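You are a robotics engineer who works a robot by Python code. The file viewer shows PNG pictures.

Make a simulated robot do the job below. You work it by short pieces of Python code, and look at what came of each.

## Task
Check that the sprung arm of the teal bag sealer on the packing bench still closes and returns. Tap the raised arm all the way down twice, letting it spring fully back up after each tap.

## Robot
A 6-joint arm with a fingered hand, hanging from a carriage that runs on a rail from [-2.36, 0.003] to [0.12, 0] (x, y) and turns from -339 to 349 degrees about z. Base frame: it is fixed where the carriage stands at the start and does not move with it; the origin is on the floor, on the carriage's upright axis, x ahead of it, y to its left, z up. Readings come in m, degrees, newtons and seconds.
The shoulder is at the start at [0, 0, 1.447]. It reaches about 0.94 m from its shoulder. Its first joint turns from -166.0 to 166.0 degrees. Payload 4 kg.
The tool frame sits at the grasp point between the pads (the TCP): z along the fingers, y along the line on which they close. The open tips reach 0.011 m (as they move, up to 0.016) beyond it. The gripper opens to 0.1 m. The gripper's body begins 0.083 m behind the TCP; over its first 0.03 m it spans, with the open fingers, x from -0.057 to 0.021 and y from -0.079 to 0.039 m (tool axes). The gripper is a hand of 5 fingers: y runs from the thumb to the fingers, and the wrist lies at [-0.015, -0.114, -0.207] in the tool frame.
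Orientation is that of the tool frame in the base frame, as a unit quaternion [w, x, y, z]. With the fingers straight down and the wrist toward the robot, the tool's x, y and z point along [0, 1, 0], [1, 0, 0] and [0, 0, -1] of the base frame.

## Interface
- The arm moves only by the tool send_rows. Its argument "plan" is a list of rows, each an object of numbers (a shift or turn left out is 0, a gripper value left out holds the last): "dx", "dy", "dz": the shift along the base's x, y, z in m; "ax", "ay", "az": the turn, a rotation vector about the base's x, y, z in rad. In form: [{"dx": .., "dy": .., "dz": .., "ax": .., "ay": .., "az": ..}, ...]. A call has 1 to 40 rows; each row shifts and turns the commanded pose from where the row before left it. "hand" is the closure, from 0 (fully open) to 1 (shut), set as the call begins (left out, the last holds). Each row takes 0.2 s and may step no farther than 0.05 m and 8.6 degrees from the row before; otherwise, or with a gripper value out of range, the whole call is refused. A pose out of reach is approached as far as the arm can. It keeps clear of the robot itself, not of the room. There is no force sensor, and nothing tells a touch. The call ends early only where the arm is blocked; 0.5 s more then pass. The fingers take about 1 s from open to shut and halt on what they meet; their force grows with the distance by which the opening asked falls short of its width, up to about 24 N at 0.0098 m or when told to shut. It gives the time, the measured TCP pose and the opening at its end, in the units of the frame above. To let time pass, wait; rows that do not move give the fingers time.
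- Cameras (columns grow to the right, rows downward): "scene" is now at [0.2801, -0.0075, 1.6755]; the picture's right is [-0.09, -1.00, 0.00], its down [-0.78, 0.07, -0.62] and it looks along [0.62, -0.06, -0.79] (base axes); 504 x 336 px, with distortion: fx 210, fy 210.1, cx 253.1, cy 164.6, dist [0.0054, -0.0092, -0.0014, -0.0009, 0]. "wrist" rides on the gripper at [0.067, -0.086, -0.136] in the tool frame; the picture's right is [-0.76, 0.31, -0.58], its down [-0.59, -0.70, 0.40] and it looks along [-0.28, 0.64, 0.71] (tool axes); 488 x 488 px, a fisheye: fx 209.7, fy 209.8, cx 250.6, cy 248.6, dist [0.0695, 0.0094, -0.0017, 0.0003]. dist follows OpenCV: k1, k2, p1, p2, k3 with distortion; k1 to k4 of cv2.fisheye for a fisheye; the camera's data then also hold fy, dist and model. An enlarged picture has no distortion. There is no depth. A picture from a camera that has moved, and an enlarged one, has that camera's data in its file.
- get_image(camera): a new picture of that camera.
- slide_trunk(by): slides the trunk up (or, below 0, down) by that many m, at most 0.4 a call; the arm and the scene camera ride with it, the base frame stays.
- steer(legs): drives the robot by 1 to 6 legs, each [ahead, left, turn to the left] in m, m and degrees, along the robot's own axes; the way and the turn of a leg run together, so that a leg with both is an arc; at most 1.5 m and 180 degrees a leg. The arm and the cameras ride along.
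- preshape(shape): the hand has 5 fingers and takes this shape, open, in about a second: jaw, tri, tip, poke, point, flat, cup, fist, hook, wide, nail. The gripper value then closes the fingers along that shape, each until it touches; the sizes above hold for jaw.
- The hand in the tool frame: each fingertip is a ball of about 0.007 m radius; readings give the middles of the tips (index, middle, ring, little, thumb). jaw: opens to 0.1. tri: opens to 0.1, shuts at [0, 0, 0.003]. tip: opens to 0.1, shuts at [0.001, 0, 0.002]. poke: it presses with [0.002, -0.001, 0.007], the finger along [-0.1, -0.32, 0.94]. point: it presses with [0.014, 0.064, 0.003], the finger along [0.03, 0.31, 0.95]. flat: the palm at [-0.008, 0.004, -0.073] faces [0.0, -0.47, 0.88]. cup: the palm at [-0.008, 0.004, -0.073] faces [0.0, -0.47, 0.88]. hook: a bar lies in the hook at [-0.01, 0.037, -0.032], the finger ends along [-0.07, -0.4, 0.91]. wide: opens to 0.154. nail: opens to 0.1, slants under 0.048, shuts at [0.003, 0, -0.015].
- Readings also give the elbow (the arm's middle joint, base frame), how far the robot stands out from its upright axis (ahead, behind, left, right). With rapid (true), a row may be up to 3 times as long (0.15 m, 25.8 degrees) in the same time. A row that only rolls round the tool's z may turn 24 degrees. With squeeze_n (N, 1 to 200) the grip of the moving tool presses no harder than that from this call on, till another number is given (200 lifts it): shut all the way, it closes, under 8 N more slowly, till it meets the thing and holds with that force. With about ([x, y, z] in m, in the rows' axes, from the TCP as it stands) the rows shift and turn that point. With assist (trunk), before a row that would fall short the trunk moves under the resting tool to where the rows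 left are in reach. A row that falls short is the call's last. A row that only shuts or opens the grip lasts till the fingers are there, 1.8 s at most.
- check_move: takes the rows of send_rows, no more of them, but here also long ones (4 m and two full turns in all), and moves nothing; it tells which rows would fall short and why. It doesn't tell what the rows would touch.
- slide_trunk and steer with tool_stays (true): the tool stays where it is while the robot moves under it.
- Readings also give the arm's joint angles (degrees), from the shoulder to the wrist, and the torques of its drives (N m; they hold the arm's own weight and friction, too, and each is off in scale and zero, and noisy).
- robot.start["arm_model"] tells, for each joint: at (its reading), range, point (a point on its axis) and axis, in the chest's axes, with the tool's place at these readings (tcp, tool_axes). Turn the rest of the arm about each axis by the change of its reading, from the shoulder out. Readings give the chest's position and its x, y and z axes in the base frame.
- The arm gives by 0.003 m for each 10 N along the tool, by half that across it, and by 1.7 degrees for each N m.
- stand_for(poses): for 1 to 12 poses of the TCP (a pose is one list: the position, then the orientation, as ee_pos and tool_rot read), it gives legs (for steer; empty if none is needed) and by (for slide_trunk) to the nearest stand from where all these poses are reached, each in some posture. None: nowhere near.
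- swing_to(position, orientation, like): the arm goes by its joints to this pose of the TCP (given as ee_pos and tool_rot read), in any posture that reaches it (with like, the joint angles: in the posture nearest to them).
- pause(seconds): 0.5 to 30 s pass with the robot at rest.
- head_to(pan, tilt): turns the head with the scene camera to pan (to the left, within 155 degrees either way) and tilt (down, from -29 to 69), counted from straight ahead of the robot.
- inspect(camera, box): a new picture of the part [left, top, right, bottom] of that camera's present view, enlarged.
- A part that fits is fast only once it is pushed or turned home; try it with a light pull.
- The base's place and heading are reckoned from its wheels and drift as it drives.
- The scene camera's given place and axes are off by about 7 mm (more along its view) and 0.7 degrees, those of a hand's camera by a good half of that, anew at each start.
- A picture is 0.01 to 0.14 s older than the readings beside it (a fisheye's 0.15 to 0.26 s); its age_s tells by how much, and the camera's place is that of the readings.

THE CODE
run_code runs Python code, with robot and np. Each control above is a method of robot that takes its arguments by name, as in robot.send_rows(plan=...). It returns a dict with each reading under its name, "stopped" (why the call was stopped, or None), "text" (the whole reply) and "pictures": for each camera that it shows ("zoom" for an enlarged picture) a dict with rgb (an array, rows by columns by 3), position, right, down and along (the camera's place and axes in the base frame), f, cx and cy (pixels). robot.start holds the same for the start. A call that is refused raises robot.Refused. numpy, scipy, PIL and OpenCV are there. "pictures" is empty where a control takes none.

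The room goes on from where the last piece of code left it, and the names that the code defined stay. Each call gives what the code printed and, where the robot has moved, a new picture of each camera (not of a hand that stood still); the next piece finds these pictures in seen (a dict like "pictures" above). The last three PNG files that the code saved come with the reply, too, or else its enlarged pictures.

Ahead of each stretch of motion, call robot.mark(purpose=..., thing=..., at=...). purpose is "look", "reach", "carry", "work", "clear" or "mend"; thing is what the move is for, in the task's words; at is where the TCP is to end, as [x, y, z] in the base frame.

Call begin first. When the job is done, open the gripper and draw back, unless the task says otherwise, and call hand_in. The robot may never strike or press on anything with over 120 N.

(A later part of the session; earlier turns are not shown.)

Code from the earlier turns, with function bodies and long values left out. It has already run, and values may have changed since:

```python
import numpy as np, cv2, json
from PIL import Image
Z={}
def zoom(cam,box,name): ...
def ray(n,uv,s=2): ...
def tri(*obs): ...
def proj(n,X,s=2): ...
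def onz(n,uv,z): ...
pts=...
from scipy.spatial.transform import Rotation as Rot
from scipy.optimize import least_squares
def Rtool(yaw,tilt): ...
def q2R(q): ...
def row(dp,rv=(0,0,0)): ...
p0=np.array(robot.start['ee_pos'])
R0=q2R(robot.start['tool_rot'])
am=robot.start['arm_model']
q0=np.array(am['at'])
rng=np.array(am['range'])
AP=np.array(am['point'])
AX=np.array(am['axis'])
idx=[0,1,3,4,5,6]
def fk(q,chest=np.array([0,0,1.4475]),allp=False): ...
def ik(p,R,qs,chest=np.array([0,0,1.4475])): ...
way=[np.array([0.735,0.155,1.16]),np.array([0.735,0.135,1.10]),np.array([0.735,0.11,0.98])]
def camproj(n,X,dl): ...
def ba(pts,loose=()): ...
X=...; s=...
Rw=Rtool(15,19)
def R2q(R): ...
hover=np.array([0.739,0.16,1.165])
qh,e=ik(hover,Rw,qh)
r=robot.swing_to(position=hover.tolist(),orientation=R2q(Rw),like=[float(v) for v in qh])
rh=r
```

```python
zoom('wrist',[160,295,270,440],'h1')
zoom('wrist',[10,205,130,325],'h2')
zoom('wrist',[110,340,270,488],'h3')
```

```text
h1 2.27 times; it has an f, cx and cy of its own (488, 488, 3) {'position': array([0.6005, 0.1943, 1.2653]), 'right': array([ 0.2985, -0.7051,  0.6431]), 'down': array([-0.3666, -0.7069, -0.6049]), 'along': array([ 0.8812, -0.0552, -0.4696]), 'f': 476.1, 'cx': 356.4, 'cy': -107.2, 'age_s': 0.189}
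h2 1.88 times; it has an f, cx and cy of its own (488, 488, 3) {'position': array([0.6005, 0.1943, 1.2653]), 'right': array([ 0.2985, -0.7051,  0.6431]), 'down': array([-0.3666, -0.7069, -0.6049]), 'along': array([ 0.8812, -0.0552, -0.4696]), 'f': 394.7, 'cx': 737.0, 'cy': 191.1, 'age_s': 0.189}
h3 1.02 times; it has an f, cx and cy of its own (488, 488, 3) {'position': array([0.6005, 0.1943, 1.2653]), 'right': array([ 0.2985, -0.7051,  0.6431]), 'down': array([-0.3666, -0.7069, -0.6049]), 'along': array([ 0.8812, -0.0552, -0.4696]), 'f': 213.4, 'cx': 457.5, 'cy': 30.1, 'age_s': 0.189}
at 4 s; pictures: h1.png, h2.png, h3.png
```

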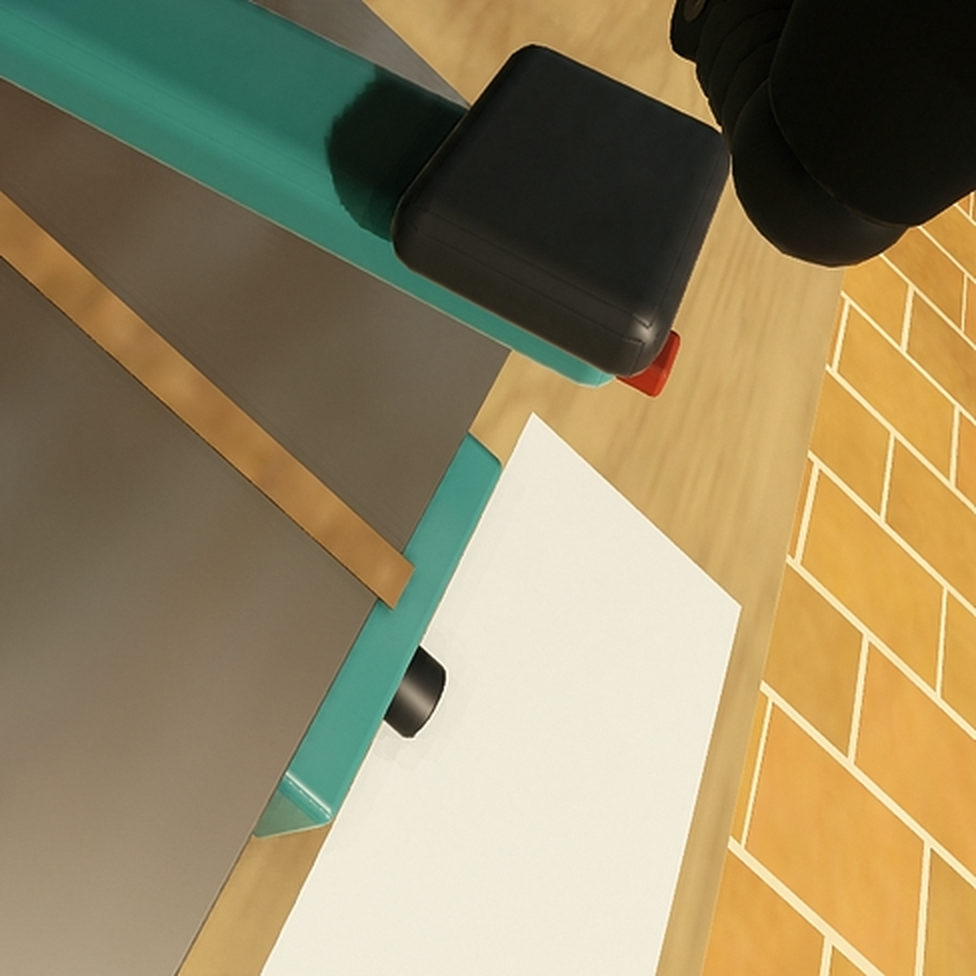

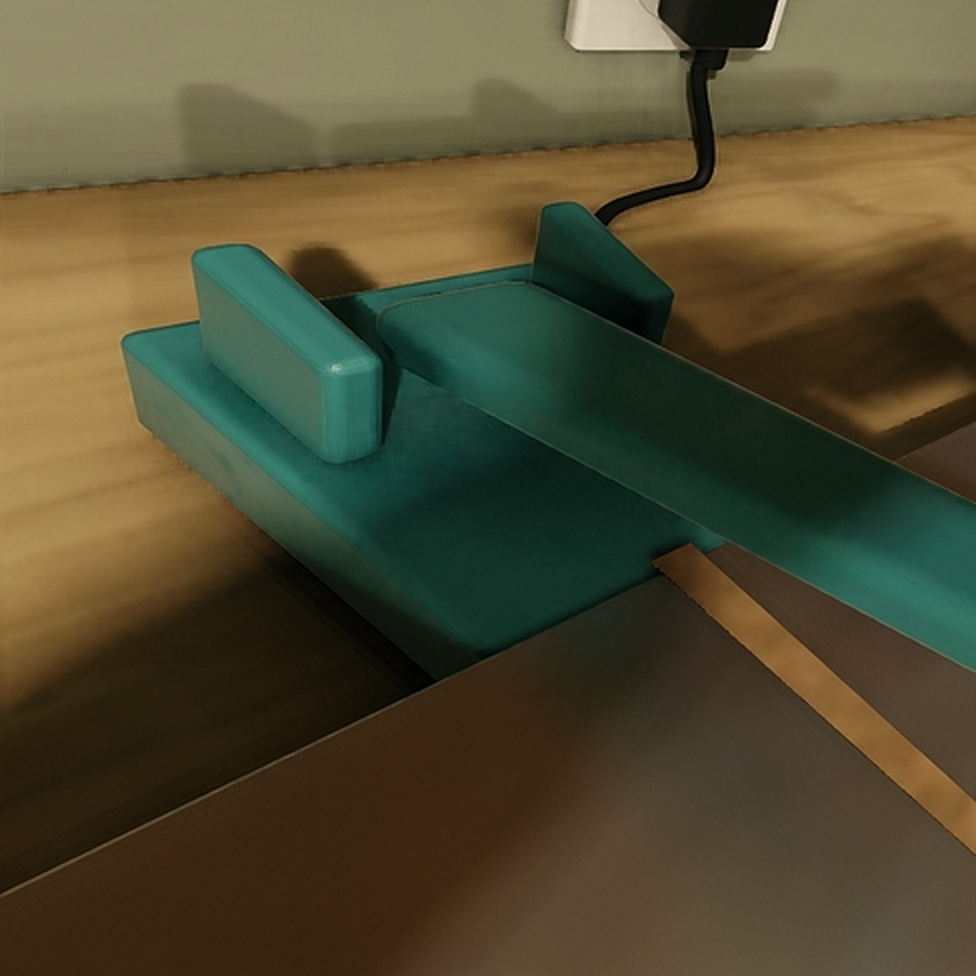

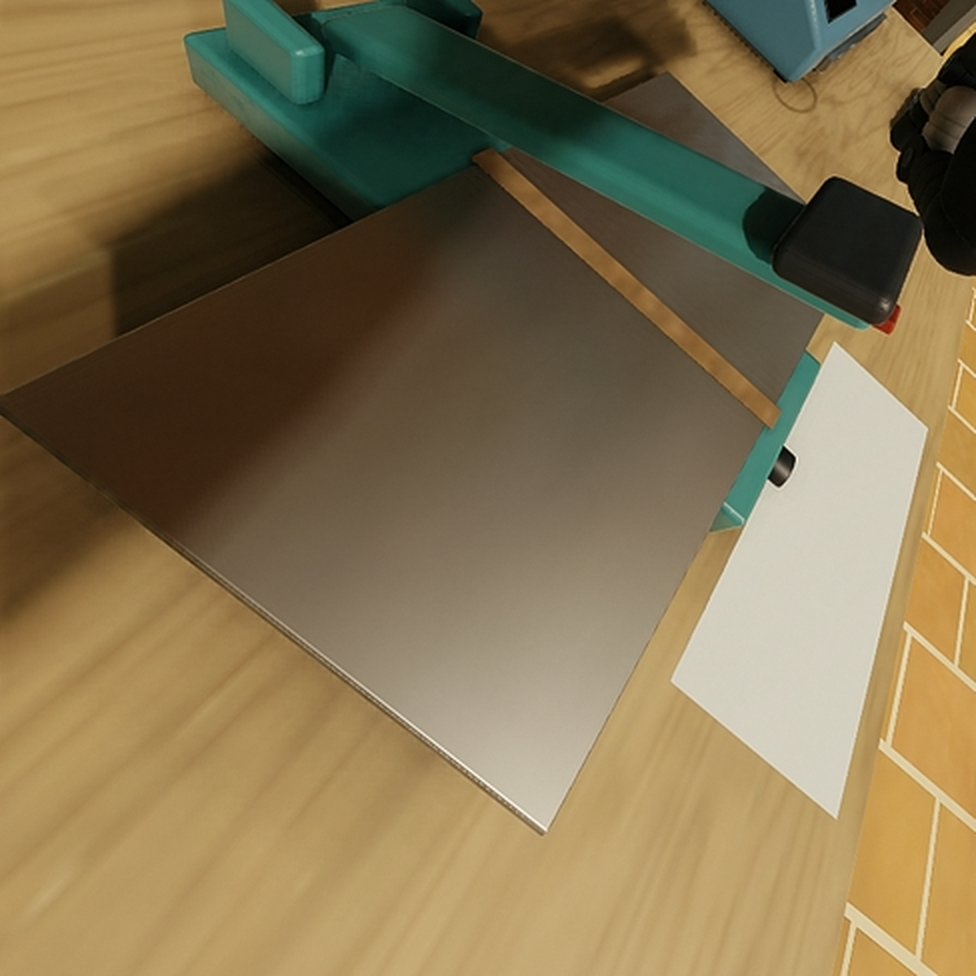

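```python
add={'plate far-left':('h3',(667,72)),'plate near-right':('h3',(546,831)),'paper fl':('h1',(533,412)),'paper nl':('h3',(671,681)),'paper nr':('h3',(836,818)),
'strip end far':('h1',(415,568)),'strip end near':('h1',(394,610)),'strip start near':('h2',(653,562)),'red bot near':('h1',(657,396)),'red top far':('h1',(677,332)),
'cheek near front':('h2',(334,369))}
pts2={k:list(v) for k,v in pts.items()}
for k,v in add.items(): pts2[k].append(v)
pts2['paper fr']=[('s3',(894,159)),('h1',(741,605))]
pts2['strip start far']=[('s2',(596,351)),('h2',(692,543))]
def ba2(pts,loose=()):
    keys=list(pts);X0=np.array([tri(*pts[k])[0] for k in keys])
    def f(x):
        D={'s':x[:6],'w':x[6:12],'h':x[6:12]+x[12:18]};X=dict(zip(keys,x[18:].reshape(-1,3)));r=[]
        r+=list(x[:3]/[.005,.005,.008])+list(x[3:6]/np.radians(.5))+list(x[6:9]/[.003,.003,.005])+list(x[9:12]/np.radians(.3))+list(x[12:15]/.001)+list(x[15:18]/np.radians(.15))
        for k in keys:
            sg=5 if k in loose else 1.5
            for n,uv in pts[k]: r+=list((camproj(n,X[k],D[n[0]])-uv)/sg)
        for grp in (['plate far-right','plate far-left','plate near-right','plate near-left'],['paper fl','paper nl','paper nr','paper fr','bench corner'],['strip end far','strip end near','strip start near','strip start far']):
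            z=np.array([X[k][2] for k in grp]);r+=list((z-z.mean())/0.0007)
        return np.array(r)
    s=least_squares(f,np.r_[np.zeros(18),X0.ravel()],loss='soft_l1')
    x=s.x
    return s,dict(zip(keys,s.x[18:].reshape(-1,3))),{'s':x[:6],'w':x[6:12],'h':x[6:12]+x[12:18]}
s,X,D=ba2(pts2,loose=('pad corner hl','arm corner hl','cheek near front','cheek far back','cheek near back','base corner','leg joint plate','red bot near','red top far'))
print(s.cost,D)
for k in X: print(k,X[k],[ (camproj(n,X[k],D[n[0]])-uv).round(1) for n,uv in pts2[k]])
```

```text
10.54510867621882 {'s': array([ 0.0063, -0.0003, -0.011 , -0.0098, -0.0036,  0.005 ]), 'w': array([-0.0017, -0.0011, -0.0021,  0.0025,  0.0052,  0.0015]), 'h': array([-0.0017, -0.0008, -0.0022,  0.0011,  0.0064,  0.0016])}
plate far-right [0.8917 0.0748 0.9089] [array([-0.3,  0.3]), array([ 0.5, -0. ])]
plate far-left [0.8932 0.3349 0.9088] [array([-0.1,  0.3]), array([-0.4,  0.2]), array([ 1.6, -0.4])]
plate near-right [0.5931 0.0745 0.9086] [array([-1.4, -1.4]), array([0.8, 0.1]), array([-0.1,  0.6])]
plate near-left [0.5926 0.3341 0.9091] [array([-0.7,  1.1]), array([ 0.6, -0.1])]
paper fl [0.8439 0.0335 0.8535] [array([0.3, 0.4]), array([ 0.3, -1.2]), array([-0.2,  0.1])]
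paper nl [0.6425 0.033  0.8535] [array([ 0.7, -0.1]), array([-0.5,  0.2]), array([-0.2, -0.4])]
paper nr [ 0.643  -0.0969  0.8534] [array([0.1, 0.5]), array([-0.3, -0.2]), array([ 0.4, -0.2])]
strip end far [0.7486 0.0686 0.9091] [array([0.2, 0.8]), array([ 0.5, -0.7]), array([-0.4,  0. ])]
strip end near [0.737  0.0682 0.909 ] [array([ 0.6, -0.3]), array([-0.4,  0.7]), array([-0.1, -0.6])]
strip start near [0.7374 0.3405 0.9087] [array([ 0.2, -0.1]), array([-1.2, -0.2]), array([0.5, 0.2])]
red top near [0.7388 0.0974 1.0769] [array([0.6, 0.5]), array([-0.1, -0.6])]
red top far [0.7476 0.0975 1.0765] [array([-1.7, -0.9]), array([ 0.9, -0.6]), array([-0.5,  1.6])]
red bot near [0.7373 0.0929 1.0695] [array([ 0.1, -0.4]), array([ 0.1, -0.3]), array([-0.3,  0.4])]
red bot far [0.7475 0.093  1.0697] [array([-0.4, -0.3]), array([0. , 0.4])]
pad corner hl [0.7183 0.1202 1.1076] [array([-0.5, -0.5]), array([0. , 0.5])]
arm corner hl [0.7282 0.1165 1.0861] [array([-0.7, -0.6]), array([0.1, 0.7])]
cheek near front [0.7029 0.4125 0.9567] [array([-1.4,  2. ]), array([-3.8,  0.7]), array([3.9, 1.1])]
cheek far back [0.7754 0.4547 0.9621] [array([1.1, 1.8]), array([ 0.7, -3.9])]
cheek near back [0.7038 0.4549 0.9624] [array([1. , 1.4]), array([ 0.5, -4.9])]
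base corner [0.6952 0.056  0.9046] [array([-0.5, -0.2]), array([0.1, 0.3])]
shelf corner [1.3781 0.3433 1.3594] [array([ 0.2, -0.5]), array([-0.7,  0.2])]
shelf paper [1.0051 0.3756 1.3591] [array([ 0.1, -0.4]), array([-0.3,  0.2])]
bench corner [ 1.4854 -0.1161  0.8534] [array([-0.6,  0.2]), array([0.5, 0.2])]
scale T [ 1.2649 -0.0923  0.8793] [array([-0.2, -0.2]), array([0. , 0.2])]
leg joint plate [ 1.9358 -0.1194  0.7105] [array([-0.2,  2.2]), array([ 1.6, -1.3])]
RUN [1.2112 0.2854 0.9833] [array([-0.1, -0.4]), array([-0.3,  0.4])]
paper fr [ 0.8444 -0.0967  0.8533] [array([-0.6, -0.1]), array([0.4, 0.2])]
strip start far [0.7491 0.341  0.9088] [array([ 0.5, -1.2]), array([-0.9,  0. ])]
at 4 s; pictures: none, as the robot has not moved
```

```python
def ray2(n,uv):
    p=Z[n];dl=D[n[0]];Rc=np.array([p['right'],p['down'],p['along']]).T
    pos=p['position']+Rc@dl[:3];Rc=Rc@Rot.from_rotvec(dl[3:]).as_matrix()
    u=(uv[0]+.5)/2-.5; v=(uv[1]+.5)/2-.5
    d=Rc@np.array([(u-p['cx'])/p['f'],(v-p['cy'])/p['f'],1]);return pos,d/np.linalg.norm(d)
def snap(n,uvs,maskf):
    im=np.array(Image.open(n+'.png').convert('RGB')).astype(float)
    m=maskf(cv2.GaussianBlur(im,(0,0),1)).astype(np.uint8)
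    cs,_=cv2.findContours(m,cv2.RETR_LIST,cv2.CHAIN_APPROX_NONE)
    C=np.vstack([c[:,0] for c in cs if len(c)>200])
    out=[]
    for uv in uvs:
        d=np.linalg.norm(C-uv,axis=1);i=d.argmin()
        out.append((n,C[i].astype(float) if d[i]<9 else np.array(uv,float)))
    return out
teal=lambda im:(im[...,1]>im[...,0]*1.25+2)
armS=snap('s2',[(420,243),(600,170),(800,91),(940,37),(650,281),(800,223),(1000,148)],teal)+[('s2',(252,375)),('s2',(263,320))]
armS+=snap('s1',[(60,515),(300,424),(540,333),(581,250),(579,270),(100,374),(350,273),(565,210)],teal)
armS+=snap('h1',[(10,82),(200,179),(400,281),(570,378),(270,8),(350,50)],teal)
armS+=snap('h2',[(750,555),(965,667),(750,388),(880,454)],teal)+[('h2',(460,283)),('h2',(400,300))]
armS+=snap('w1',[(10,229),(200,305),(450,405),(10,52),(270,157),(602,330),(590,300),(585,352)],teal)
padS=[('s1',u) for u in [(372,195),(440,161),(515,132),(549,165),(545,250),(538,297),(460,330),(390,354),(357,325),(363,260)]]
padS+=[('w1',u) for u in [(164,243),(190,215),(280,170),(390,125),(500,161),(590,202),(608,240),(590,268),(500,320),(410,368),(300,330),(190,285)]]
padS+=[('h1',u) for u in [(533,44),(620,81),(715,128),(729,160),(700,245),(665,345),(630,376),(520,325),(410,270),(392,235),(400,198),(460,120)]]
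def frame(th): # u along arm (outward), n normal
    return np.array([0,-np.cos(th),np.sin(th)]),np.array([0,np.sin(th),np.cos(th)])
def sdray(o,d,c,th,h,r):
    u,nn=frame(th);B=np.array([[1,0,0],u,nn])
    t=np.arange(0.1,1.1,0.0005)[:,None];q=np.abs((o+t*d-c)@B.T)-(np.array(h)-r)
    return (np.linalg.norm(np.maximum(q,0),axis=1)+np.minimum(q.max(1),0)-r).min()
RA=[ray2(*o) for o in armS];RP=[ray2(*o) for o in padS]
def f(x):
    th=x[0];ca=x[1:4];ha=x[4:7];ra=x[7];cp=x[8:11];hp=x[11:14];rp=x[14]
    return np.array([sdray(o,d,ca,th,ha,ra) for o,d in RA]+[sdray(o,d,cp,th,hp,rp) for o,d in RP]+[(ra-.005)*.2,(rp-.005)*.2,(ca[0]-.743)*.5])/0.0005
x0=np.array([.45,.743,.28,1.0,.02,.19,.012,.005,.743,.14,1.09,.028,.028,.008,.005])
sf=least_squares(f,x0,loss='soft_l1',diff_step=1e-3,x_scale=[.1]+[.01]*14)
x=sf.x;print(np.degrees(x[0]),x,sf.fun.round(1))
u,nn=frame(x[0])
print('arm back',x[1:4]-u*x[5],'arm front',x[1:4]+u*x[5],'pad top',x[8:11]+nn*x[13])
red=(X['red bot near']+X['red bot far'])/2
print('pad top above red bottom',(x[8:11]+nn*x[13]-red)@nn,'along',(x[8:11]+nn*x[13]-red)@u,'arm axis above red',(x[1:4]-red)@nn)
```

```text
24.855279606394674 [0.4338 0.7424 0.2767 1.0072 0.0191 0.182  0.0109 0.0061 0.7425 0.1425 1.0941 0.0298 0.0299 0.01   0.0081] [-0.1  0.  -0.2 -0.5  0.5  0.1 -0.3 -3.5 -0.4 -0.1 -0.4 -0.5 -0.1 -0.1  0.5 -0.5 -0.2  0.3  0.3  0.3 -0.   0.8  0.7  0.2  0.3 -0.5  0.   4.6  0.8 -0.4  0.2
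 -0.3  0.1 -0.6 -0.   0.4  0.3  0.  -0.6 -0.3 -0.9 -0.5 -0.  -0.5 -0.1  0.1  0.2 -0.2  0.   0.5 -0.4  1.   0.5 -0.   1.1  0.1  0.  -0.8  0.2  0.2  0.1 -0.4
 -0.9 -0.1  1.3  0.9 -0.   0.9 -0.2 -0.1 -0.1  0.4  1.2 -0.6]
arm back [0.7424 0.4418 0.9307] arm front [0.7424 0.1115 1.0837] pad top [0.7425 0.1467 1.1032]
pad top above red bottom 0.05311535912579992 along -0.0346521732492276 arm axis above red 0.020641292454102986
at 4 s; pictures: none, as the robot has not moved
```

```python
th0=x[0];H=np.array([0.7425,0.4418,0.9305])
padtop=np.array([0.7425,0.1467,1.1032])
u0,n0=frame(th0);a_=(padtop-H)@u0;b_=(padtop-H)@n0
tipoff=Rw@np.array([0.003,0.0015,0.0])
def tcp_at(deg):
    u,n=frame(np.radians(deg));return H+a_*u+(b_+0.007)*n-tipoff
print(a_,b_,tcp_at(24.86),tcp_at(0))
cmd=hover.copy()
def rows_to(ps):
    c=cmd.copy();out=[]
    for p in ps: out.append(row(p-c));c=p
    return out,c
down_ps=[tcp_at(30)+[0,-0.005,0.004]]+[tcp_at(d) for d in (26.5,23,18,13,8,4,1,-0.8)]
pl,c=rows_to(down_ps)
print(np.array(down_ps))
ck=robot.check_move(plan=pl);print(ck['text'])
if 'would fall short' not in ck['text']:
    robot.mark(purpose='work',thing='raised arm of the teal bag sealer (first tap down)',at=c.tolist())
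    r=robot.send_rows(plan=pl);cmd=c;print(r['text']);print('cmd',cmd);rd1=r
    zoom('wrist',[130,270,300,430],'d1')
```

```text
0.34035618203113427 0.03266449683049508 [0.7419 0.1464 1.1091] [0.7419 0.0982 0.9697]
[[0.7419 0.1586 1.1385]
 [0.7419 0.1516 1.1174]
 [0.7419 0.1407 1.0995]
 [0.7419 0.1271 1.0729]
 [0.7419 0.1158 1.0452]
 [0.7419 0.107  1.0167]
 [0.7419 0.1018 0.9933]
 [0.7419 0.0989 0.9756]
 [0.7419 0.0977 0.9649]]
every row is in reach
fingertips at the last pose, as now bent (base frame): [[0.743, 0.101, 0.965], [0.724, 0.083, 0.992], [0.721, 0.067, 0.998], [0.721, 0.056, 1.005], [0.725, 0.1, 1.001]]
time_s: 5.8
ee_pos: [0.7451, 0.1018, 0.9753]
tool_rot: [0.105, 0.598, 0.782, 0.139]
grip_width: 0.0
shape: poke
fingertips: [[0.0023, -0.0012, -0.0012], [-0.0082, -0.0112, -0.033], [-0.0236, -0.0154, -0.0408], [-0.0346, -0.0165, -0.0481], [0.0063, -0.0033, -0.0387]]
joint angles: [-2.1, 36.7, 0.0, 52.5, -13.0, -32.2, -0.1]
joint torques: [6.04, 15.7, -2.14, 1.44, 1.89, -2.28, -0.07]
elbow: [0.2526, 0.0092, 1.1737]
joints allow a turn about the tool's z of: [60.0, -30.0]
trunk travel left (down, up): [-0.4, 0.2]
robot x, y, heading: [-0.0021, -0.0025, 0.2]
stands out: [0.78, 0.094, 0.143, 0.094]
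chest position: [-0.0002, 0.0012, 1.4486]
chest axes: [[1.0, 0.0003, 0.001], [-0.0003, 1.0, 0.0008], [-0.001, -0.0008, 1.0]]
head pan, tilt: [-5.3, 51.8]
cmd [0.7419 0.0977 0.9649]
d1 2.10 times; it has an f, cx and cy of its own (488, 488, 3) {'position': array([0.6045, 0.1335, 1.074 ]), 'right': array([ 0.2867, -0.7069,  0.6465]), 'down': array([-0.3503, -0.7055, -0.6161]), 'along': array([ 0.8917, -0.0499, -0.45  ]), 'f': 440.6, 'cx': 355.4, 'cy': -45.7, 'age_s': 0.179}
at 6 s; pictures: scene, wrist, d1.png
```

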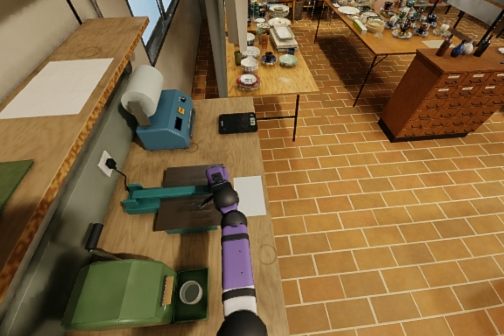

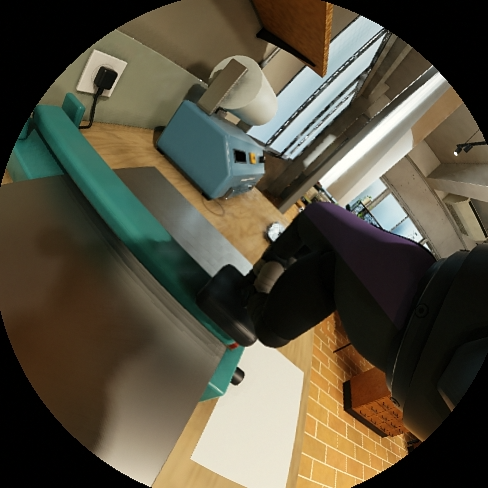

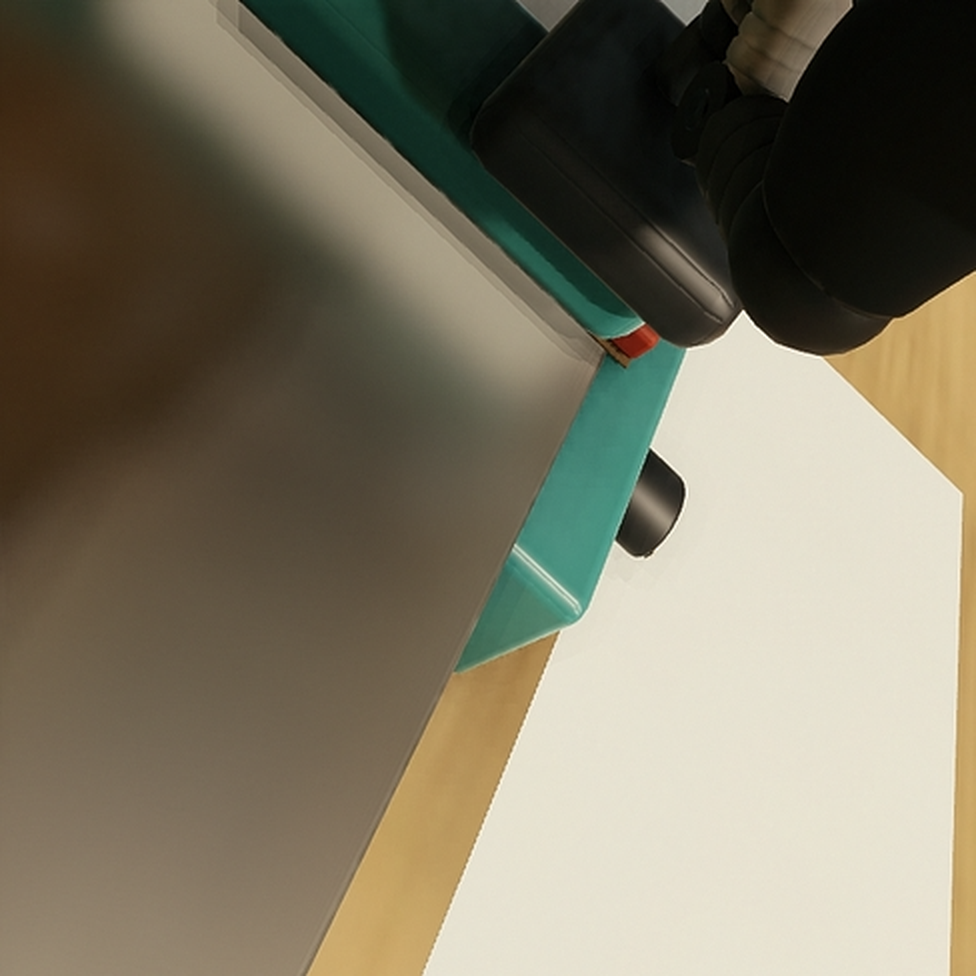

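```python
zoom('wrist',[215,328,255,368],'d2')
zoom('scene',[120,165,240,235],'d3')
zoom('wrist',[40,130,240,360],'d4')
def jac(q):
    J=[]
    for i in idx:
        qq=q.copy();qq[i]+=.01;J.append((fk(qq)[0]-fk(q)[0])/np.radians(.01))
    return np.array(J)
q1=np.array(rd1['joint angles']);J=jac(q1);print(J)
dt=(np.array(rd1['joint torques'])-np.array(rh['joint torques']))[idx];print(dt)
print(np.linalg.lstsq(J,-dt,rcond=None)[0])
```

```text
d2 8.68 times; it has an f, cx and cy of its own (488, 488, 3) {'position': array([0.6045, 0.1335, 1.074 ]), 'right': array([ 0.2867, -0.7069,  0.6465]), 'down': array([-0.3503, -0.7055, -0.6161]), 'along': array([ 0.8917, -0.0499, -0.45  ]), 'f': 1820.5, 'cx': 393.3, 'cy': -685.5, 'age_s': 0.179}
d3 4.20 times; it has an f, cx and cy of its own (332, 504, 3) {'position': array([ 0.2806, -0.0069,  1.6761]), 'right': array([-0.0921, -0.9958, -0.0009]), 'down': array([-0.7816,  0.0728, -0.6195]), 'along': array([ 0.6169, -0.0563, -0.785 ]), 'f': 883.0, 'cx': 559.0, 'cy': 16.6, 'age_s': 0.032}
d4 1.38 times; it has an f, cx and cy of its own (488, 488, 3) {'position': array([0.6045, 0.1335, 1.074 ]), 'right': array([ 0.2867, -0.7069,  0.6465]), 'down': array([-0.3503, -0.7055, -0.6161]), 'along': array([ 0.8917, -0.0499, -0.45  ]), 'f': 290.1, 'cx': 476.4, 'cy': 253.4, 'age_s': 0.179}
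[[ 0.1    -0.7441  0.    ]
 [ 0.4722  0.0173  0.7473]
 [ 0.1972  0.0072  0.4954]
 [ 0.0817 -0.2456 -0.001 ]
 [ 0.1502  0.0399  0.1782]
 [-0.0009  0.0343  0.0126]]
[  2.73 -19.68  -7.72   1.58  -3.15  -0.35]
[23.3623  7.4054  9.2956]
at 6 s; pictures: d2.png, d3.png, d4.png
```

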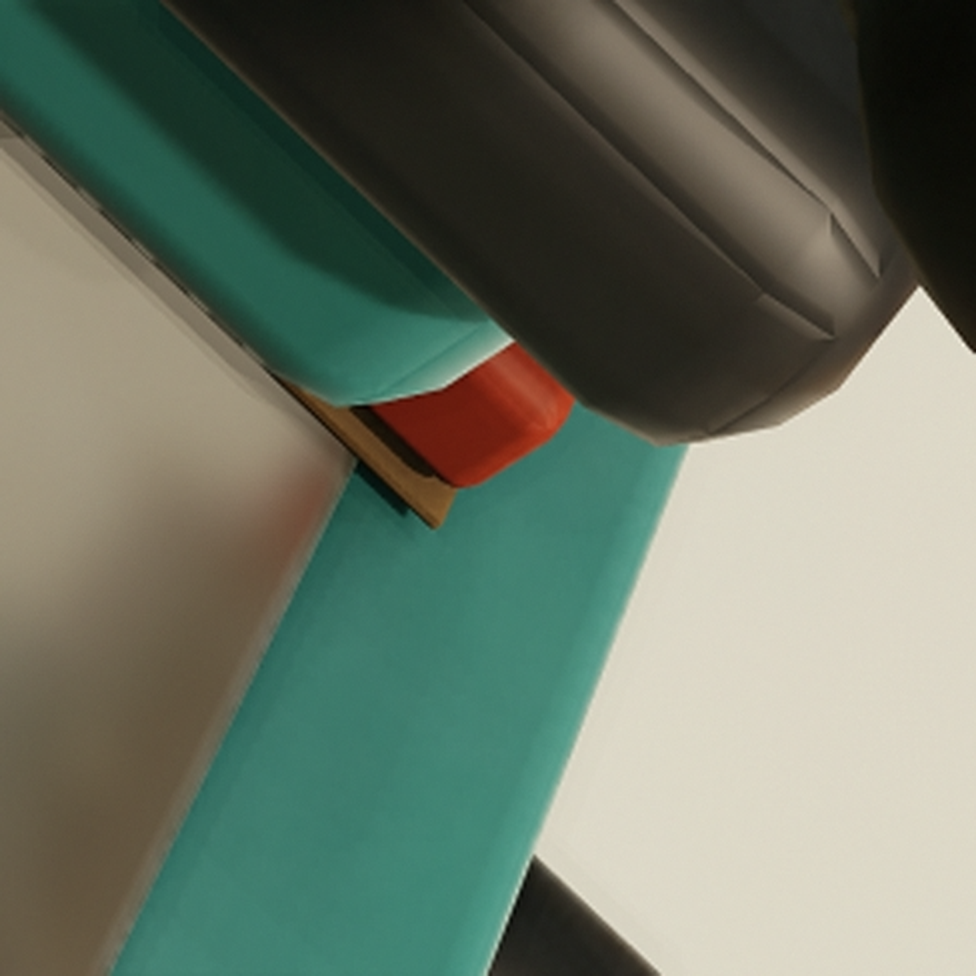

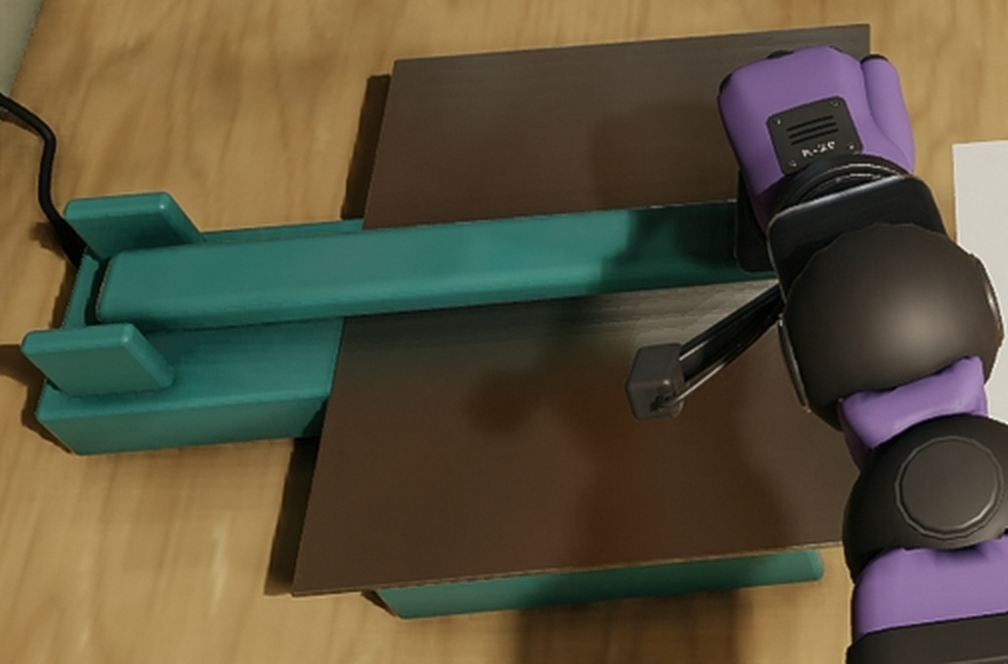

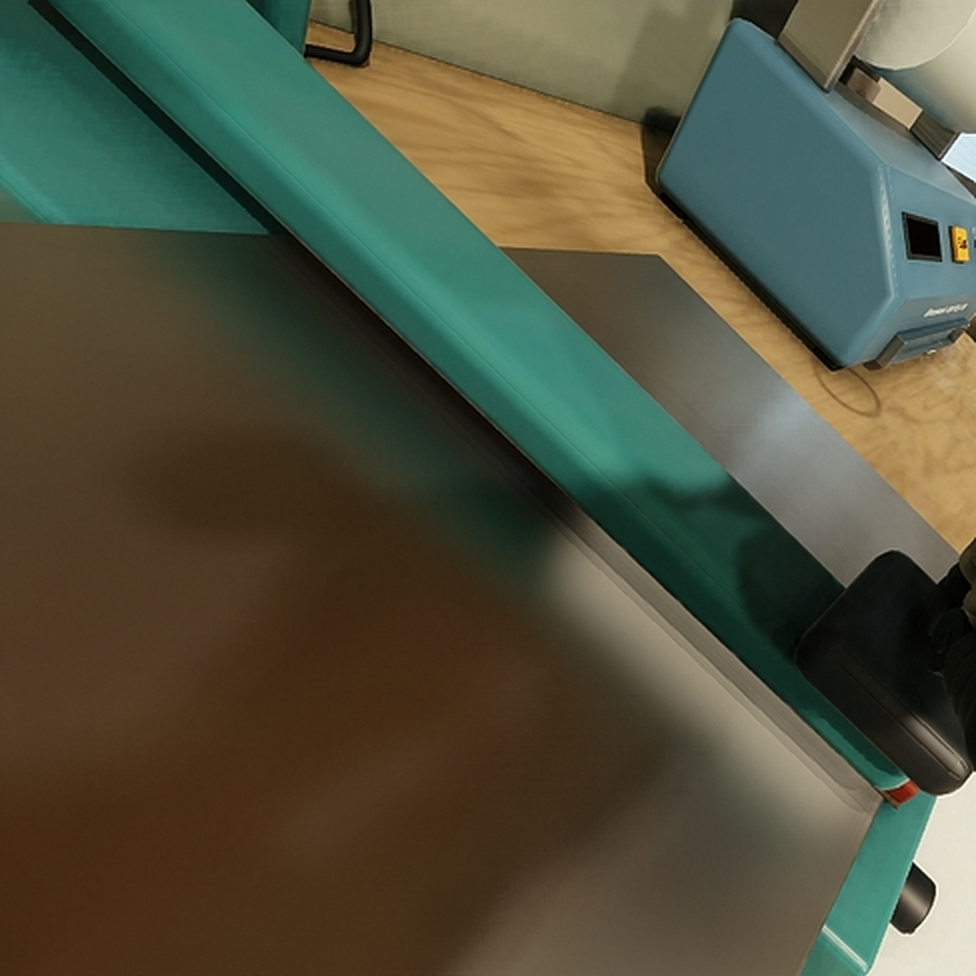

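```python
pl,c=rows_to([cmd+[0,0,-0.006]])
robot.mark(purpose='work',thing='raised arm of the teal bag sealer (first tap, all the way down)',at=c.tolist())
r=robot.send_rows(plan=pl);cmd=c;print(r['text']);print('cmd',cmd);rd2=r
zoom('wrist',[215,328,255,368],'d5')
```

```text
time_s: 6.5
ee_pos: [0.7478, 0.1017, 0.9748]
tool_rot: [0.108, 0.598, 0.782, 0.143]
grip_width: 0.0
shape: poke
fingertips: [[0.0032, -0.0022, -0.0012], [-0.0082, -0.0112, -0.033], [-0.0236, -0.0154, -0.0408], [-0.0346, -0.0165, -0.0481], [0.0063, -0.0033, -0.0387]]
joint angles: [-2.1, 36.9, 0.0, 51.9, -13.1, -31.5, -0.2]
joint torques: [5.95, 8.86, -2.14, -2.59, 2.11, -3.4, -0.24]
elbow: [0.2507, 0.0115, 1.1738]
joints allow a turn about the tool's z of: [60.0, -30.0]
trunk travel left (down, up): [-0.4, 0.2]
robot x, y, heading: [-0.002, -0.0025, 0.2]
stands out: [0.782, 0.094, 0.143, 0.094]
chest position: [0.0, 0.0012, 1.4485]
chest axes: [[1.0, 0.0, 0.0014], [0.0, 1.0, 0.0008], [-0.0014, -0.0008, 1.0]]
head pan, tilt: [-5.3, 51.8]
cmd [0.7419 0.0977 0.9589]
d5 8.68 times; it has an f, cx and cy of its own (488, 488, 3) {'position': array([0.6057, 0.1326, 1.0739]), 'right': array([ 0.2822, -0.7101,  0.6452]), 'down': array([-0.3471, -0.7025, -0.6214]), 'along': array([ 0.8944, -0.0485, -0.4447]), 'f': 1820.5, 'cx': 393.3, 'cy': -685.5, 'age_s': 0.179}
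at 6 s; pictures: scene, wrist, d5.png
```

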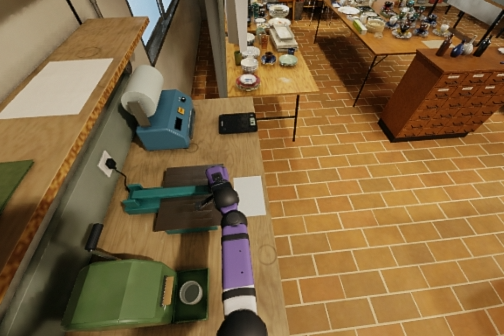

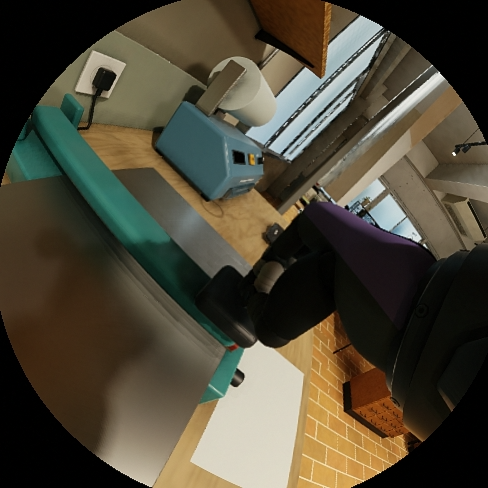

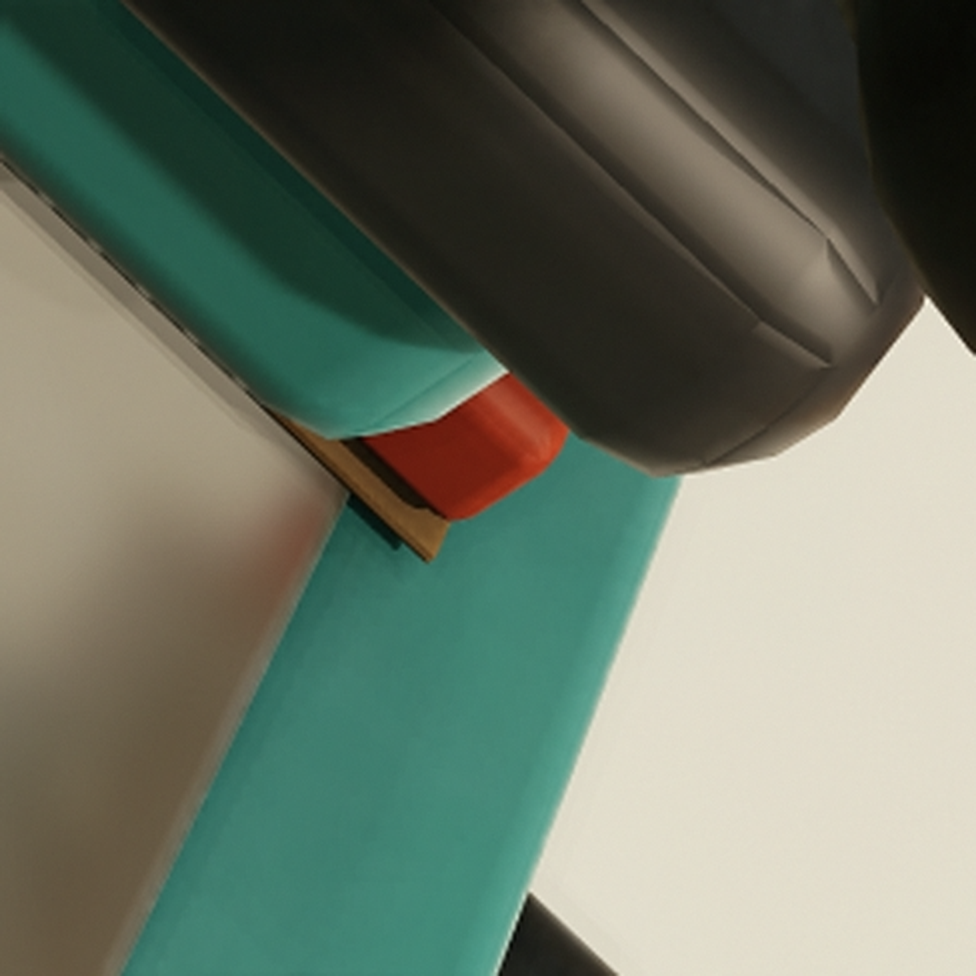

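```python
up_ps=[tcp_at(d) for d in (2,8,15,22,28)]+[tcp_at(30)+[0,-0.008,0.012]]
pl,c=rows_to(up_ps)
robot.mark(purpose='clear',thing='raised arm of the teal bag sealer (let it spring back up)',at=c.tolist())
r=robot.send_rows(plan=pl);cmd=c;print(r['text']);print('cmd',cmd);ru1=r
def overlay(name,deg):
    im=np.array(Image.open(name+'.png').convert('RGB')).copy()
    Rr=Rot.from_rotvec([np.radians(24.855-deg),0,0]).as_matrix()
    u,nn=frame(x[0]);B=np.array([[1,0,0],u,nn]).T
    g=np.random.default_rng(0).normal(size=(3000,3));g/=np.linalg.norm(g,axis=1)[:,None]
    for cc,h,rr in ((x[8:11],x[11:14],x[14]),(x[1:4],x[4:7],x[7])):
        Pp=cc+(np.sign(g)*(h-rr)+g*rr)@B.T;Pp=H+(Pp-H)@Rr.T
        dl=D['s'] if Z[name]['position'][0]<0.4 else D['h']
        uv=np.array([camproj(name,p,dl) for p in Pp]).round().astype(np.int32)
        cv2.polylines(im,[cv2.convexHull(uv)],True,(255,255,0),1)
    Image.fromarray(im).save(name+'.png')
zoom('wrist',[130,270,290,430],'u1');overlay('u1',24.855)
zoom('scene',[110,140,240,226],'u2');overlay('u2',24.855)
```

```text
time_s: 8.2
ee_pos: [0.7436, 0.1573, 1.147]
tool_rot: [0.1, 0.6, 0.783, 0.132]
grip_width: 0.0
shape: poke
fingertips: [[0.0034, 0.0033, 0.001], [-0.0082, -0.0112, -0.033], [-0.0236, -0.0154, -0.0408], [-0.0346, -0.0165, -0.0481], [0.007, -0.0026, -0.0389]]
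joint angles: [-8.0, 41.9, 0.0, 74.1, -11.5, -59.7, 6.0]
joint torques: [2.67, 36.94, -1.93, 8.77, 0.2, 0.86, 0.32]
elbow: [0.275, 0.0332, 1.1977]
joints allow a turn about the tool's z of: [70.0, -50.0]
trunk travel left (down, up): [-0.4, 0.2]
robot x, y, heading: [-0.002, -0.0025, 0.2]
stands out: [0.778, 0.094, 0.2, 0.094]
chest position: [-0.001, 0.0002, 1.4472]
chest axes: [[1.0, 0.0, -0.0001], [0.0, 1.0, 0.0], [0.0001, 0.0, 1.0]]
head pan, tilt: [-5.3, 51.8]
cmd [0.7419 0.1556 1.1465]
u1 2.10 times; it has an f, cx and cy of its own (488, 488, 3) {'position': array([0.6046, 0.19  , 1.2478]), 'right': array([ 0.2942, -0.7043,  0.646 ]), 'down': array([-0.3658, -0.7075, -0.6047]), 'along': array([ 0.883 , -0.0584, -0.4657]), 'f': 440.6, 'cx': 369.1, 'cy': -45.7, 'age_s': 0.18}
u2 3.85 times; it has an f, cx and cy of its own (332, 504, 3) {'position': array([ 0.28  , -0.0074,  1.6755]), 'right': array([-0.0923, -0.9957,  0.    ]), 'down': array([-0.7823,  0.0725, -0.6187]), 'along': array([ 0.616 , -0.0571, -0.7856]), 'f': 809.5, 'cx': 552.6, 'cy': 94.6, 'age_s': 0.032}
at 8 s; pictures: scene, wrist, u1.png, u2.png
```

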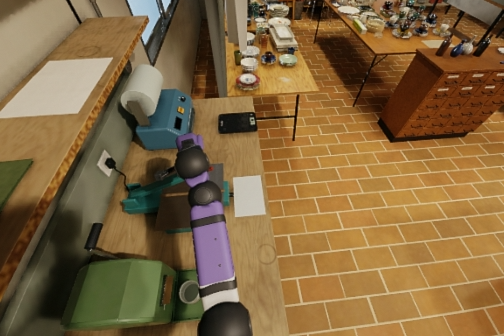

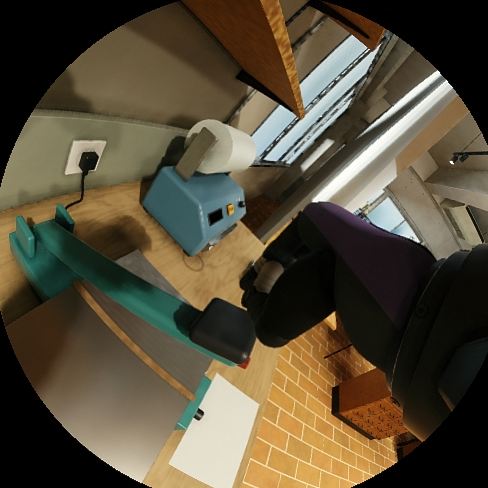

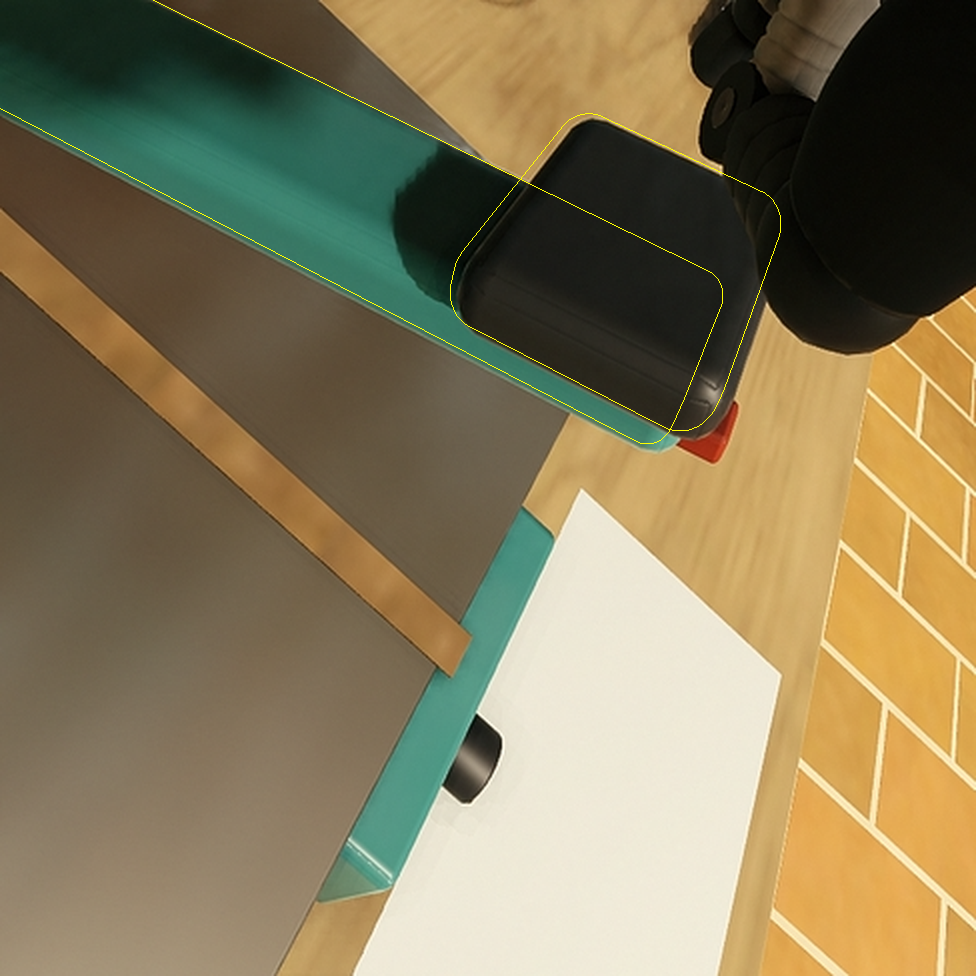

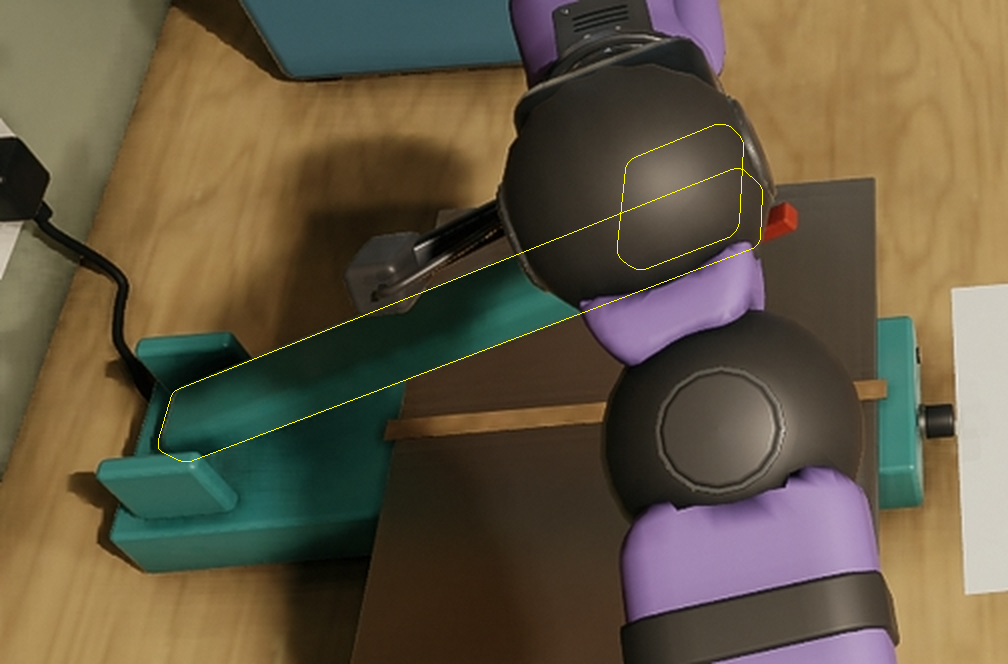

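```python
down_ps=[tcp_at(d) for d in (27,23,18,13,8,4,1,-1.1)]
pl,c=rows_to(down_ps)
robot.mark(purpose='work',thing='raised arm of the teal bag sealer (second tap down)',at=c.tolist())
r=robot.send_rows(plan=pl);cmd=c;print(r['text']);print('cmd',cmd);rd3=r
zoom('wrist',[215,328,255,368],'d6')
```

```text
time_s: 10.3
ee_pos: [0.7459, 0.1009, 0.9749]
tool_rot: [0.106, 0.598, 0.782, 0.14]
grip_width: 0.0
shape: poke
fingertips: [[0.0028, -0.0011, -0.0012], [-0.0082, -0.0112, -0.033], [-0.0236, -0.0154, -0.0408], [-0.0346, -0.0165, -0.0481], [0.006, -0.0038, -0.0403]]
joint angles: [-2.0, 37.0, 0.0, 51.9, -13.0, -31.8, -0.3]
joint torques: [5.4, 13.49, -2.1, 0.6, 1.34, -2.53, -0.07]
elbow: [0.2524, 0.0077, 1.1769]
joints allow a turn about the tool's z of: [60.0, -30.0]
trunk travel left (down, up): [-0.4, 0.2]
robot x, y, heading: [-0.0021, -0.0025, 0.2]
stands out: [0.782, 0.094, 0.142, 0.094]
chest position: [0.001, -0.0001, 1.4477]
chest axes: [[1.0, 0.0001, 0.0011], [-0.0001, 1.0, 0.0006], [-0.0011, -0.0006, 1.0]]
head pan, tilt: [-5.3, 51.8]
cmd [0.7419 0.0975 0.9631]
d6 8.68 times; it has an f, cx and cy of its own (488, 488, 3) {'position': array([0.6057, 0.1314, 1.0722]), 'right': array([ 0.2834, -0.7086,  0.6462]), 'down': array([-0.3507, -0.7036, -0.6179]), 'along': array([ 0.8926, -0.0515, -0.448 ]), 'f': 1820.5, 'cx': 393.3, 'cy': -685.5, 'age_s': 0.181}
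at 10 s; pictures: scene, wrist, d6.png
```

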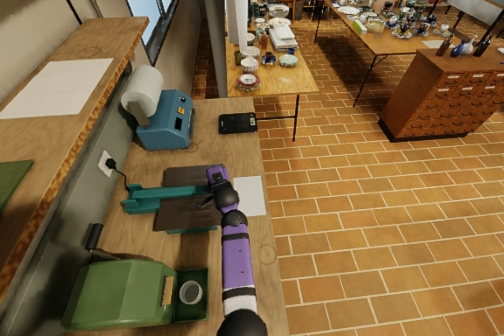

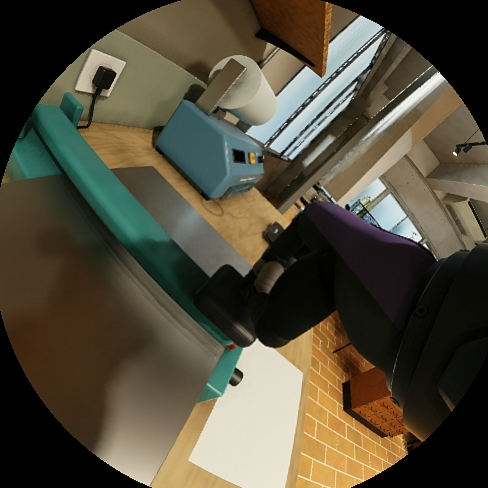

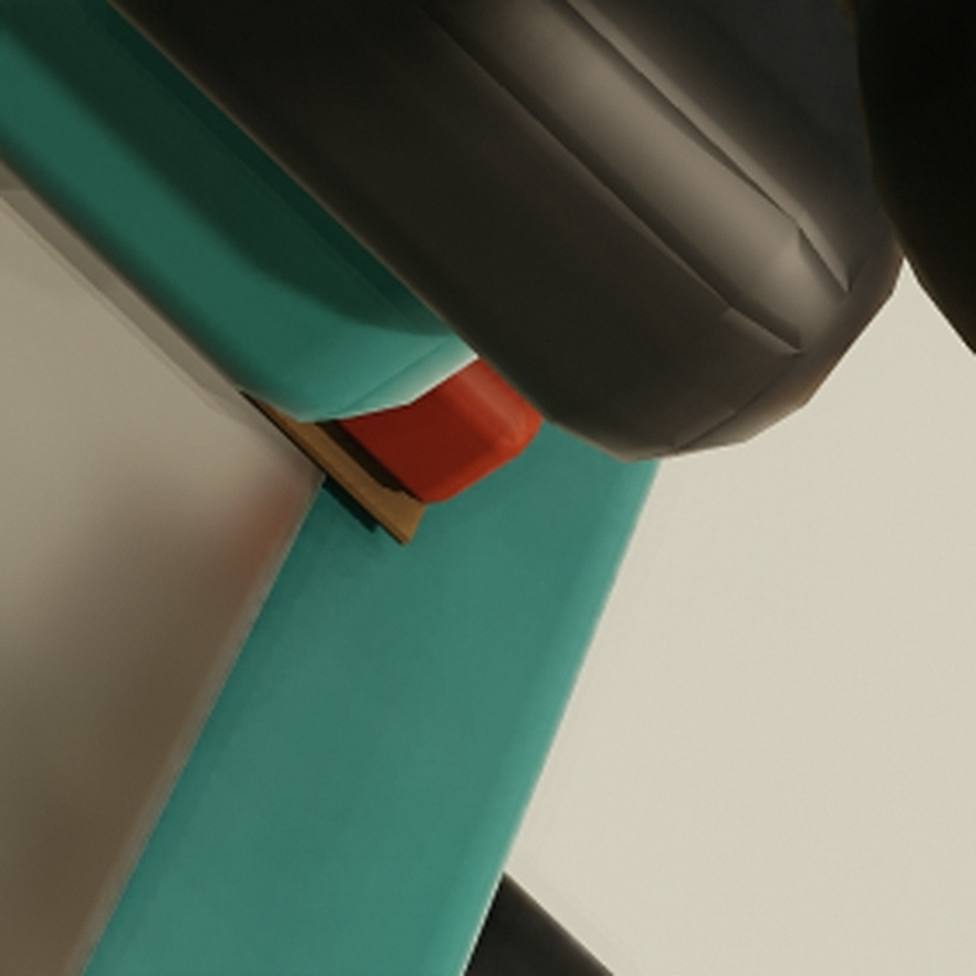

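```python
up_ps=[tcp_at(d) for d in (2,8,15,22,28)]+[np.array(p) for p in ([0.740,0.155,1.163],[0.732,0.135,1.198],[0.72,0.10,1.22],[0.708,0.065,1.23],[0.70,0.045,1.233])]
pl,c=rows_to(up_ps)
ck=robot.check_move(plan=pl);print(ck['text'])
if 'would fall short' not in ck['text']:
    robot.mark(purpose='clear',thing='raised arm of the teal bag sealer (let it spring back up, hand clear)',at=c.tolist())
    r=robot.send_rows(plan=pl,hand=0);cmd=c;print(r['text']);print('cmd',cmd)
    r=robot.preshape(shape='jaw');print(r['text'])
    zoom('scene',[110,140,240,226],'u3');overlay('u3',24.855)
```

```text
every row is in reach
fingertips at the last pose, as now bent (base frame): [[0.698, 0.048, 1.233], [0.682, 0.031, 1.26], [0.679, 0.014, 1.266], [0.679, 0.003, 1.273], [0.683, 0.047, 1.269]]
time_s: 12.8
ee_pos: [0.7018, 0.0442, 1.2332]
tool_rot: [0.102, 0.6, 0.782, 0.132]
grip_width: 0.0
shape: poke
fingertips: [[0.0035, 0.0021, 0.0001], [-0.0082, -0.0112, -0.033], [-0.0236, -0.0154, -0.0408], [-0.0346, -0.0165, -0.0481], [0.0073, -0.0028, -0.0384]]
joint angles: [9.1, 47.4, 0.0, 86.1, -63.4, -67.8, 47.6]
joint torques: [2.7, 35.82, -2.07, 7.25, 1.38, 0.47, 0.31]
elbow: [0.2955, -0.0452, 1.2247]
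joints allow a turn about the tool's z of: [10.0, -30.0]
trunk travel left (down, up): [-0.4, 0.2]
robot x, y, heading: [-0.002, -0.0025, 0.2]
stands out: [0.737, 0.094, 0.094, 0.136]
chest position: [-0.0003, 0.0006, 1.4464]
chest axes: [[1.0, 0.0001, 0.0], [-0.0001, 1.0, 0.0001], [0.0, -0.0001, 1.0]]
head pan, tilt: [-5.3, 51.8]
cmd [0.7   0.045 1.233]
time_s: 13.7
ee_pos: [0.7021, 0.0445, 1.2329]
tool_rot: [0.101, 0.6, 0.782, 0.131]
grip_width: 0.0946
shape: jaw
fingertips: [[0.0055, 0.0544, 0.0009], [-0.0117, 0.0493, 0.0044], [-0.0269, 0.0489, 0.0034], [-0.0433, 0.046, -0.0172], [0.0003, -0.0545, 0.004]]
joint angles: [9.1, 47.5, 0.0, 85.8, -63.6, -67.8, 47.7]
joint torques: [2.79, 35.88, -2.04, 7.65, 1.37, 0.49, 0.28]
elbow: [0.2944, -0.0462, 1.224]
trunk travel left (down, up): [-0.4, 0.2]
robot x, y, heading: [-0.002, -0.0025, 0.2]
stands out: [0.765, 0.094, 0.094, 0.136]
chest position: [-0.0003, 0.0006, 1.4464]
chest axes: [[1.0, 0.0, 0.0], [0.0, 1.0, 0.0], [0.0, 0.0, 1.0]]
head pan, tilt: [-5.3, 51.8]
u3 3.85 times; it has an f, cx and cy of its own (332, 504, 3) {'position': array([ 0.2801, -0.0075,  1.6755]), 'right': array([-0.0923, -0.9957,  0.    ]), 'down': array([-0.7822,  0.0725, -0.6187]), 'along': array([ 0.6161, -0.0571, -0.7856]), 'f': 809.5, 'cx': 552.6, 'cy': 94.6, 'age_s': 0.034}
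at 14 s; pictures: scene, wrist, u3.png
```

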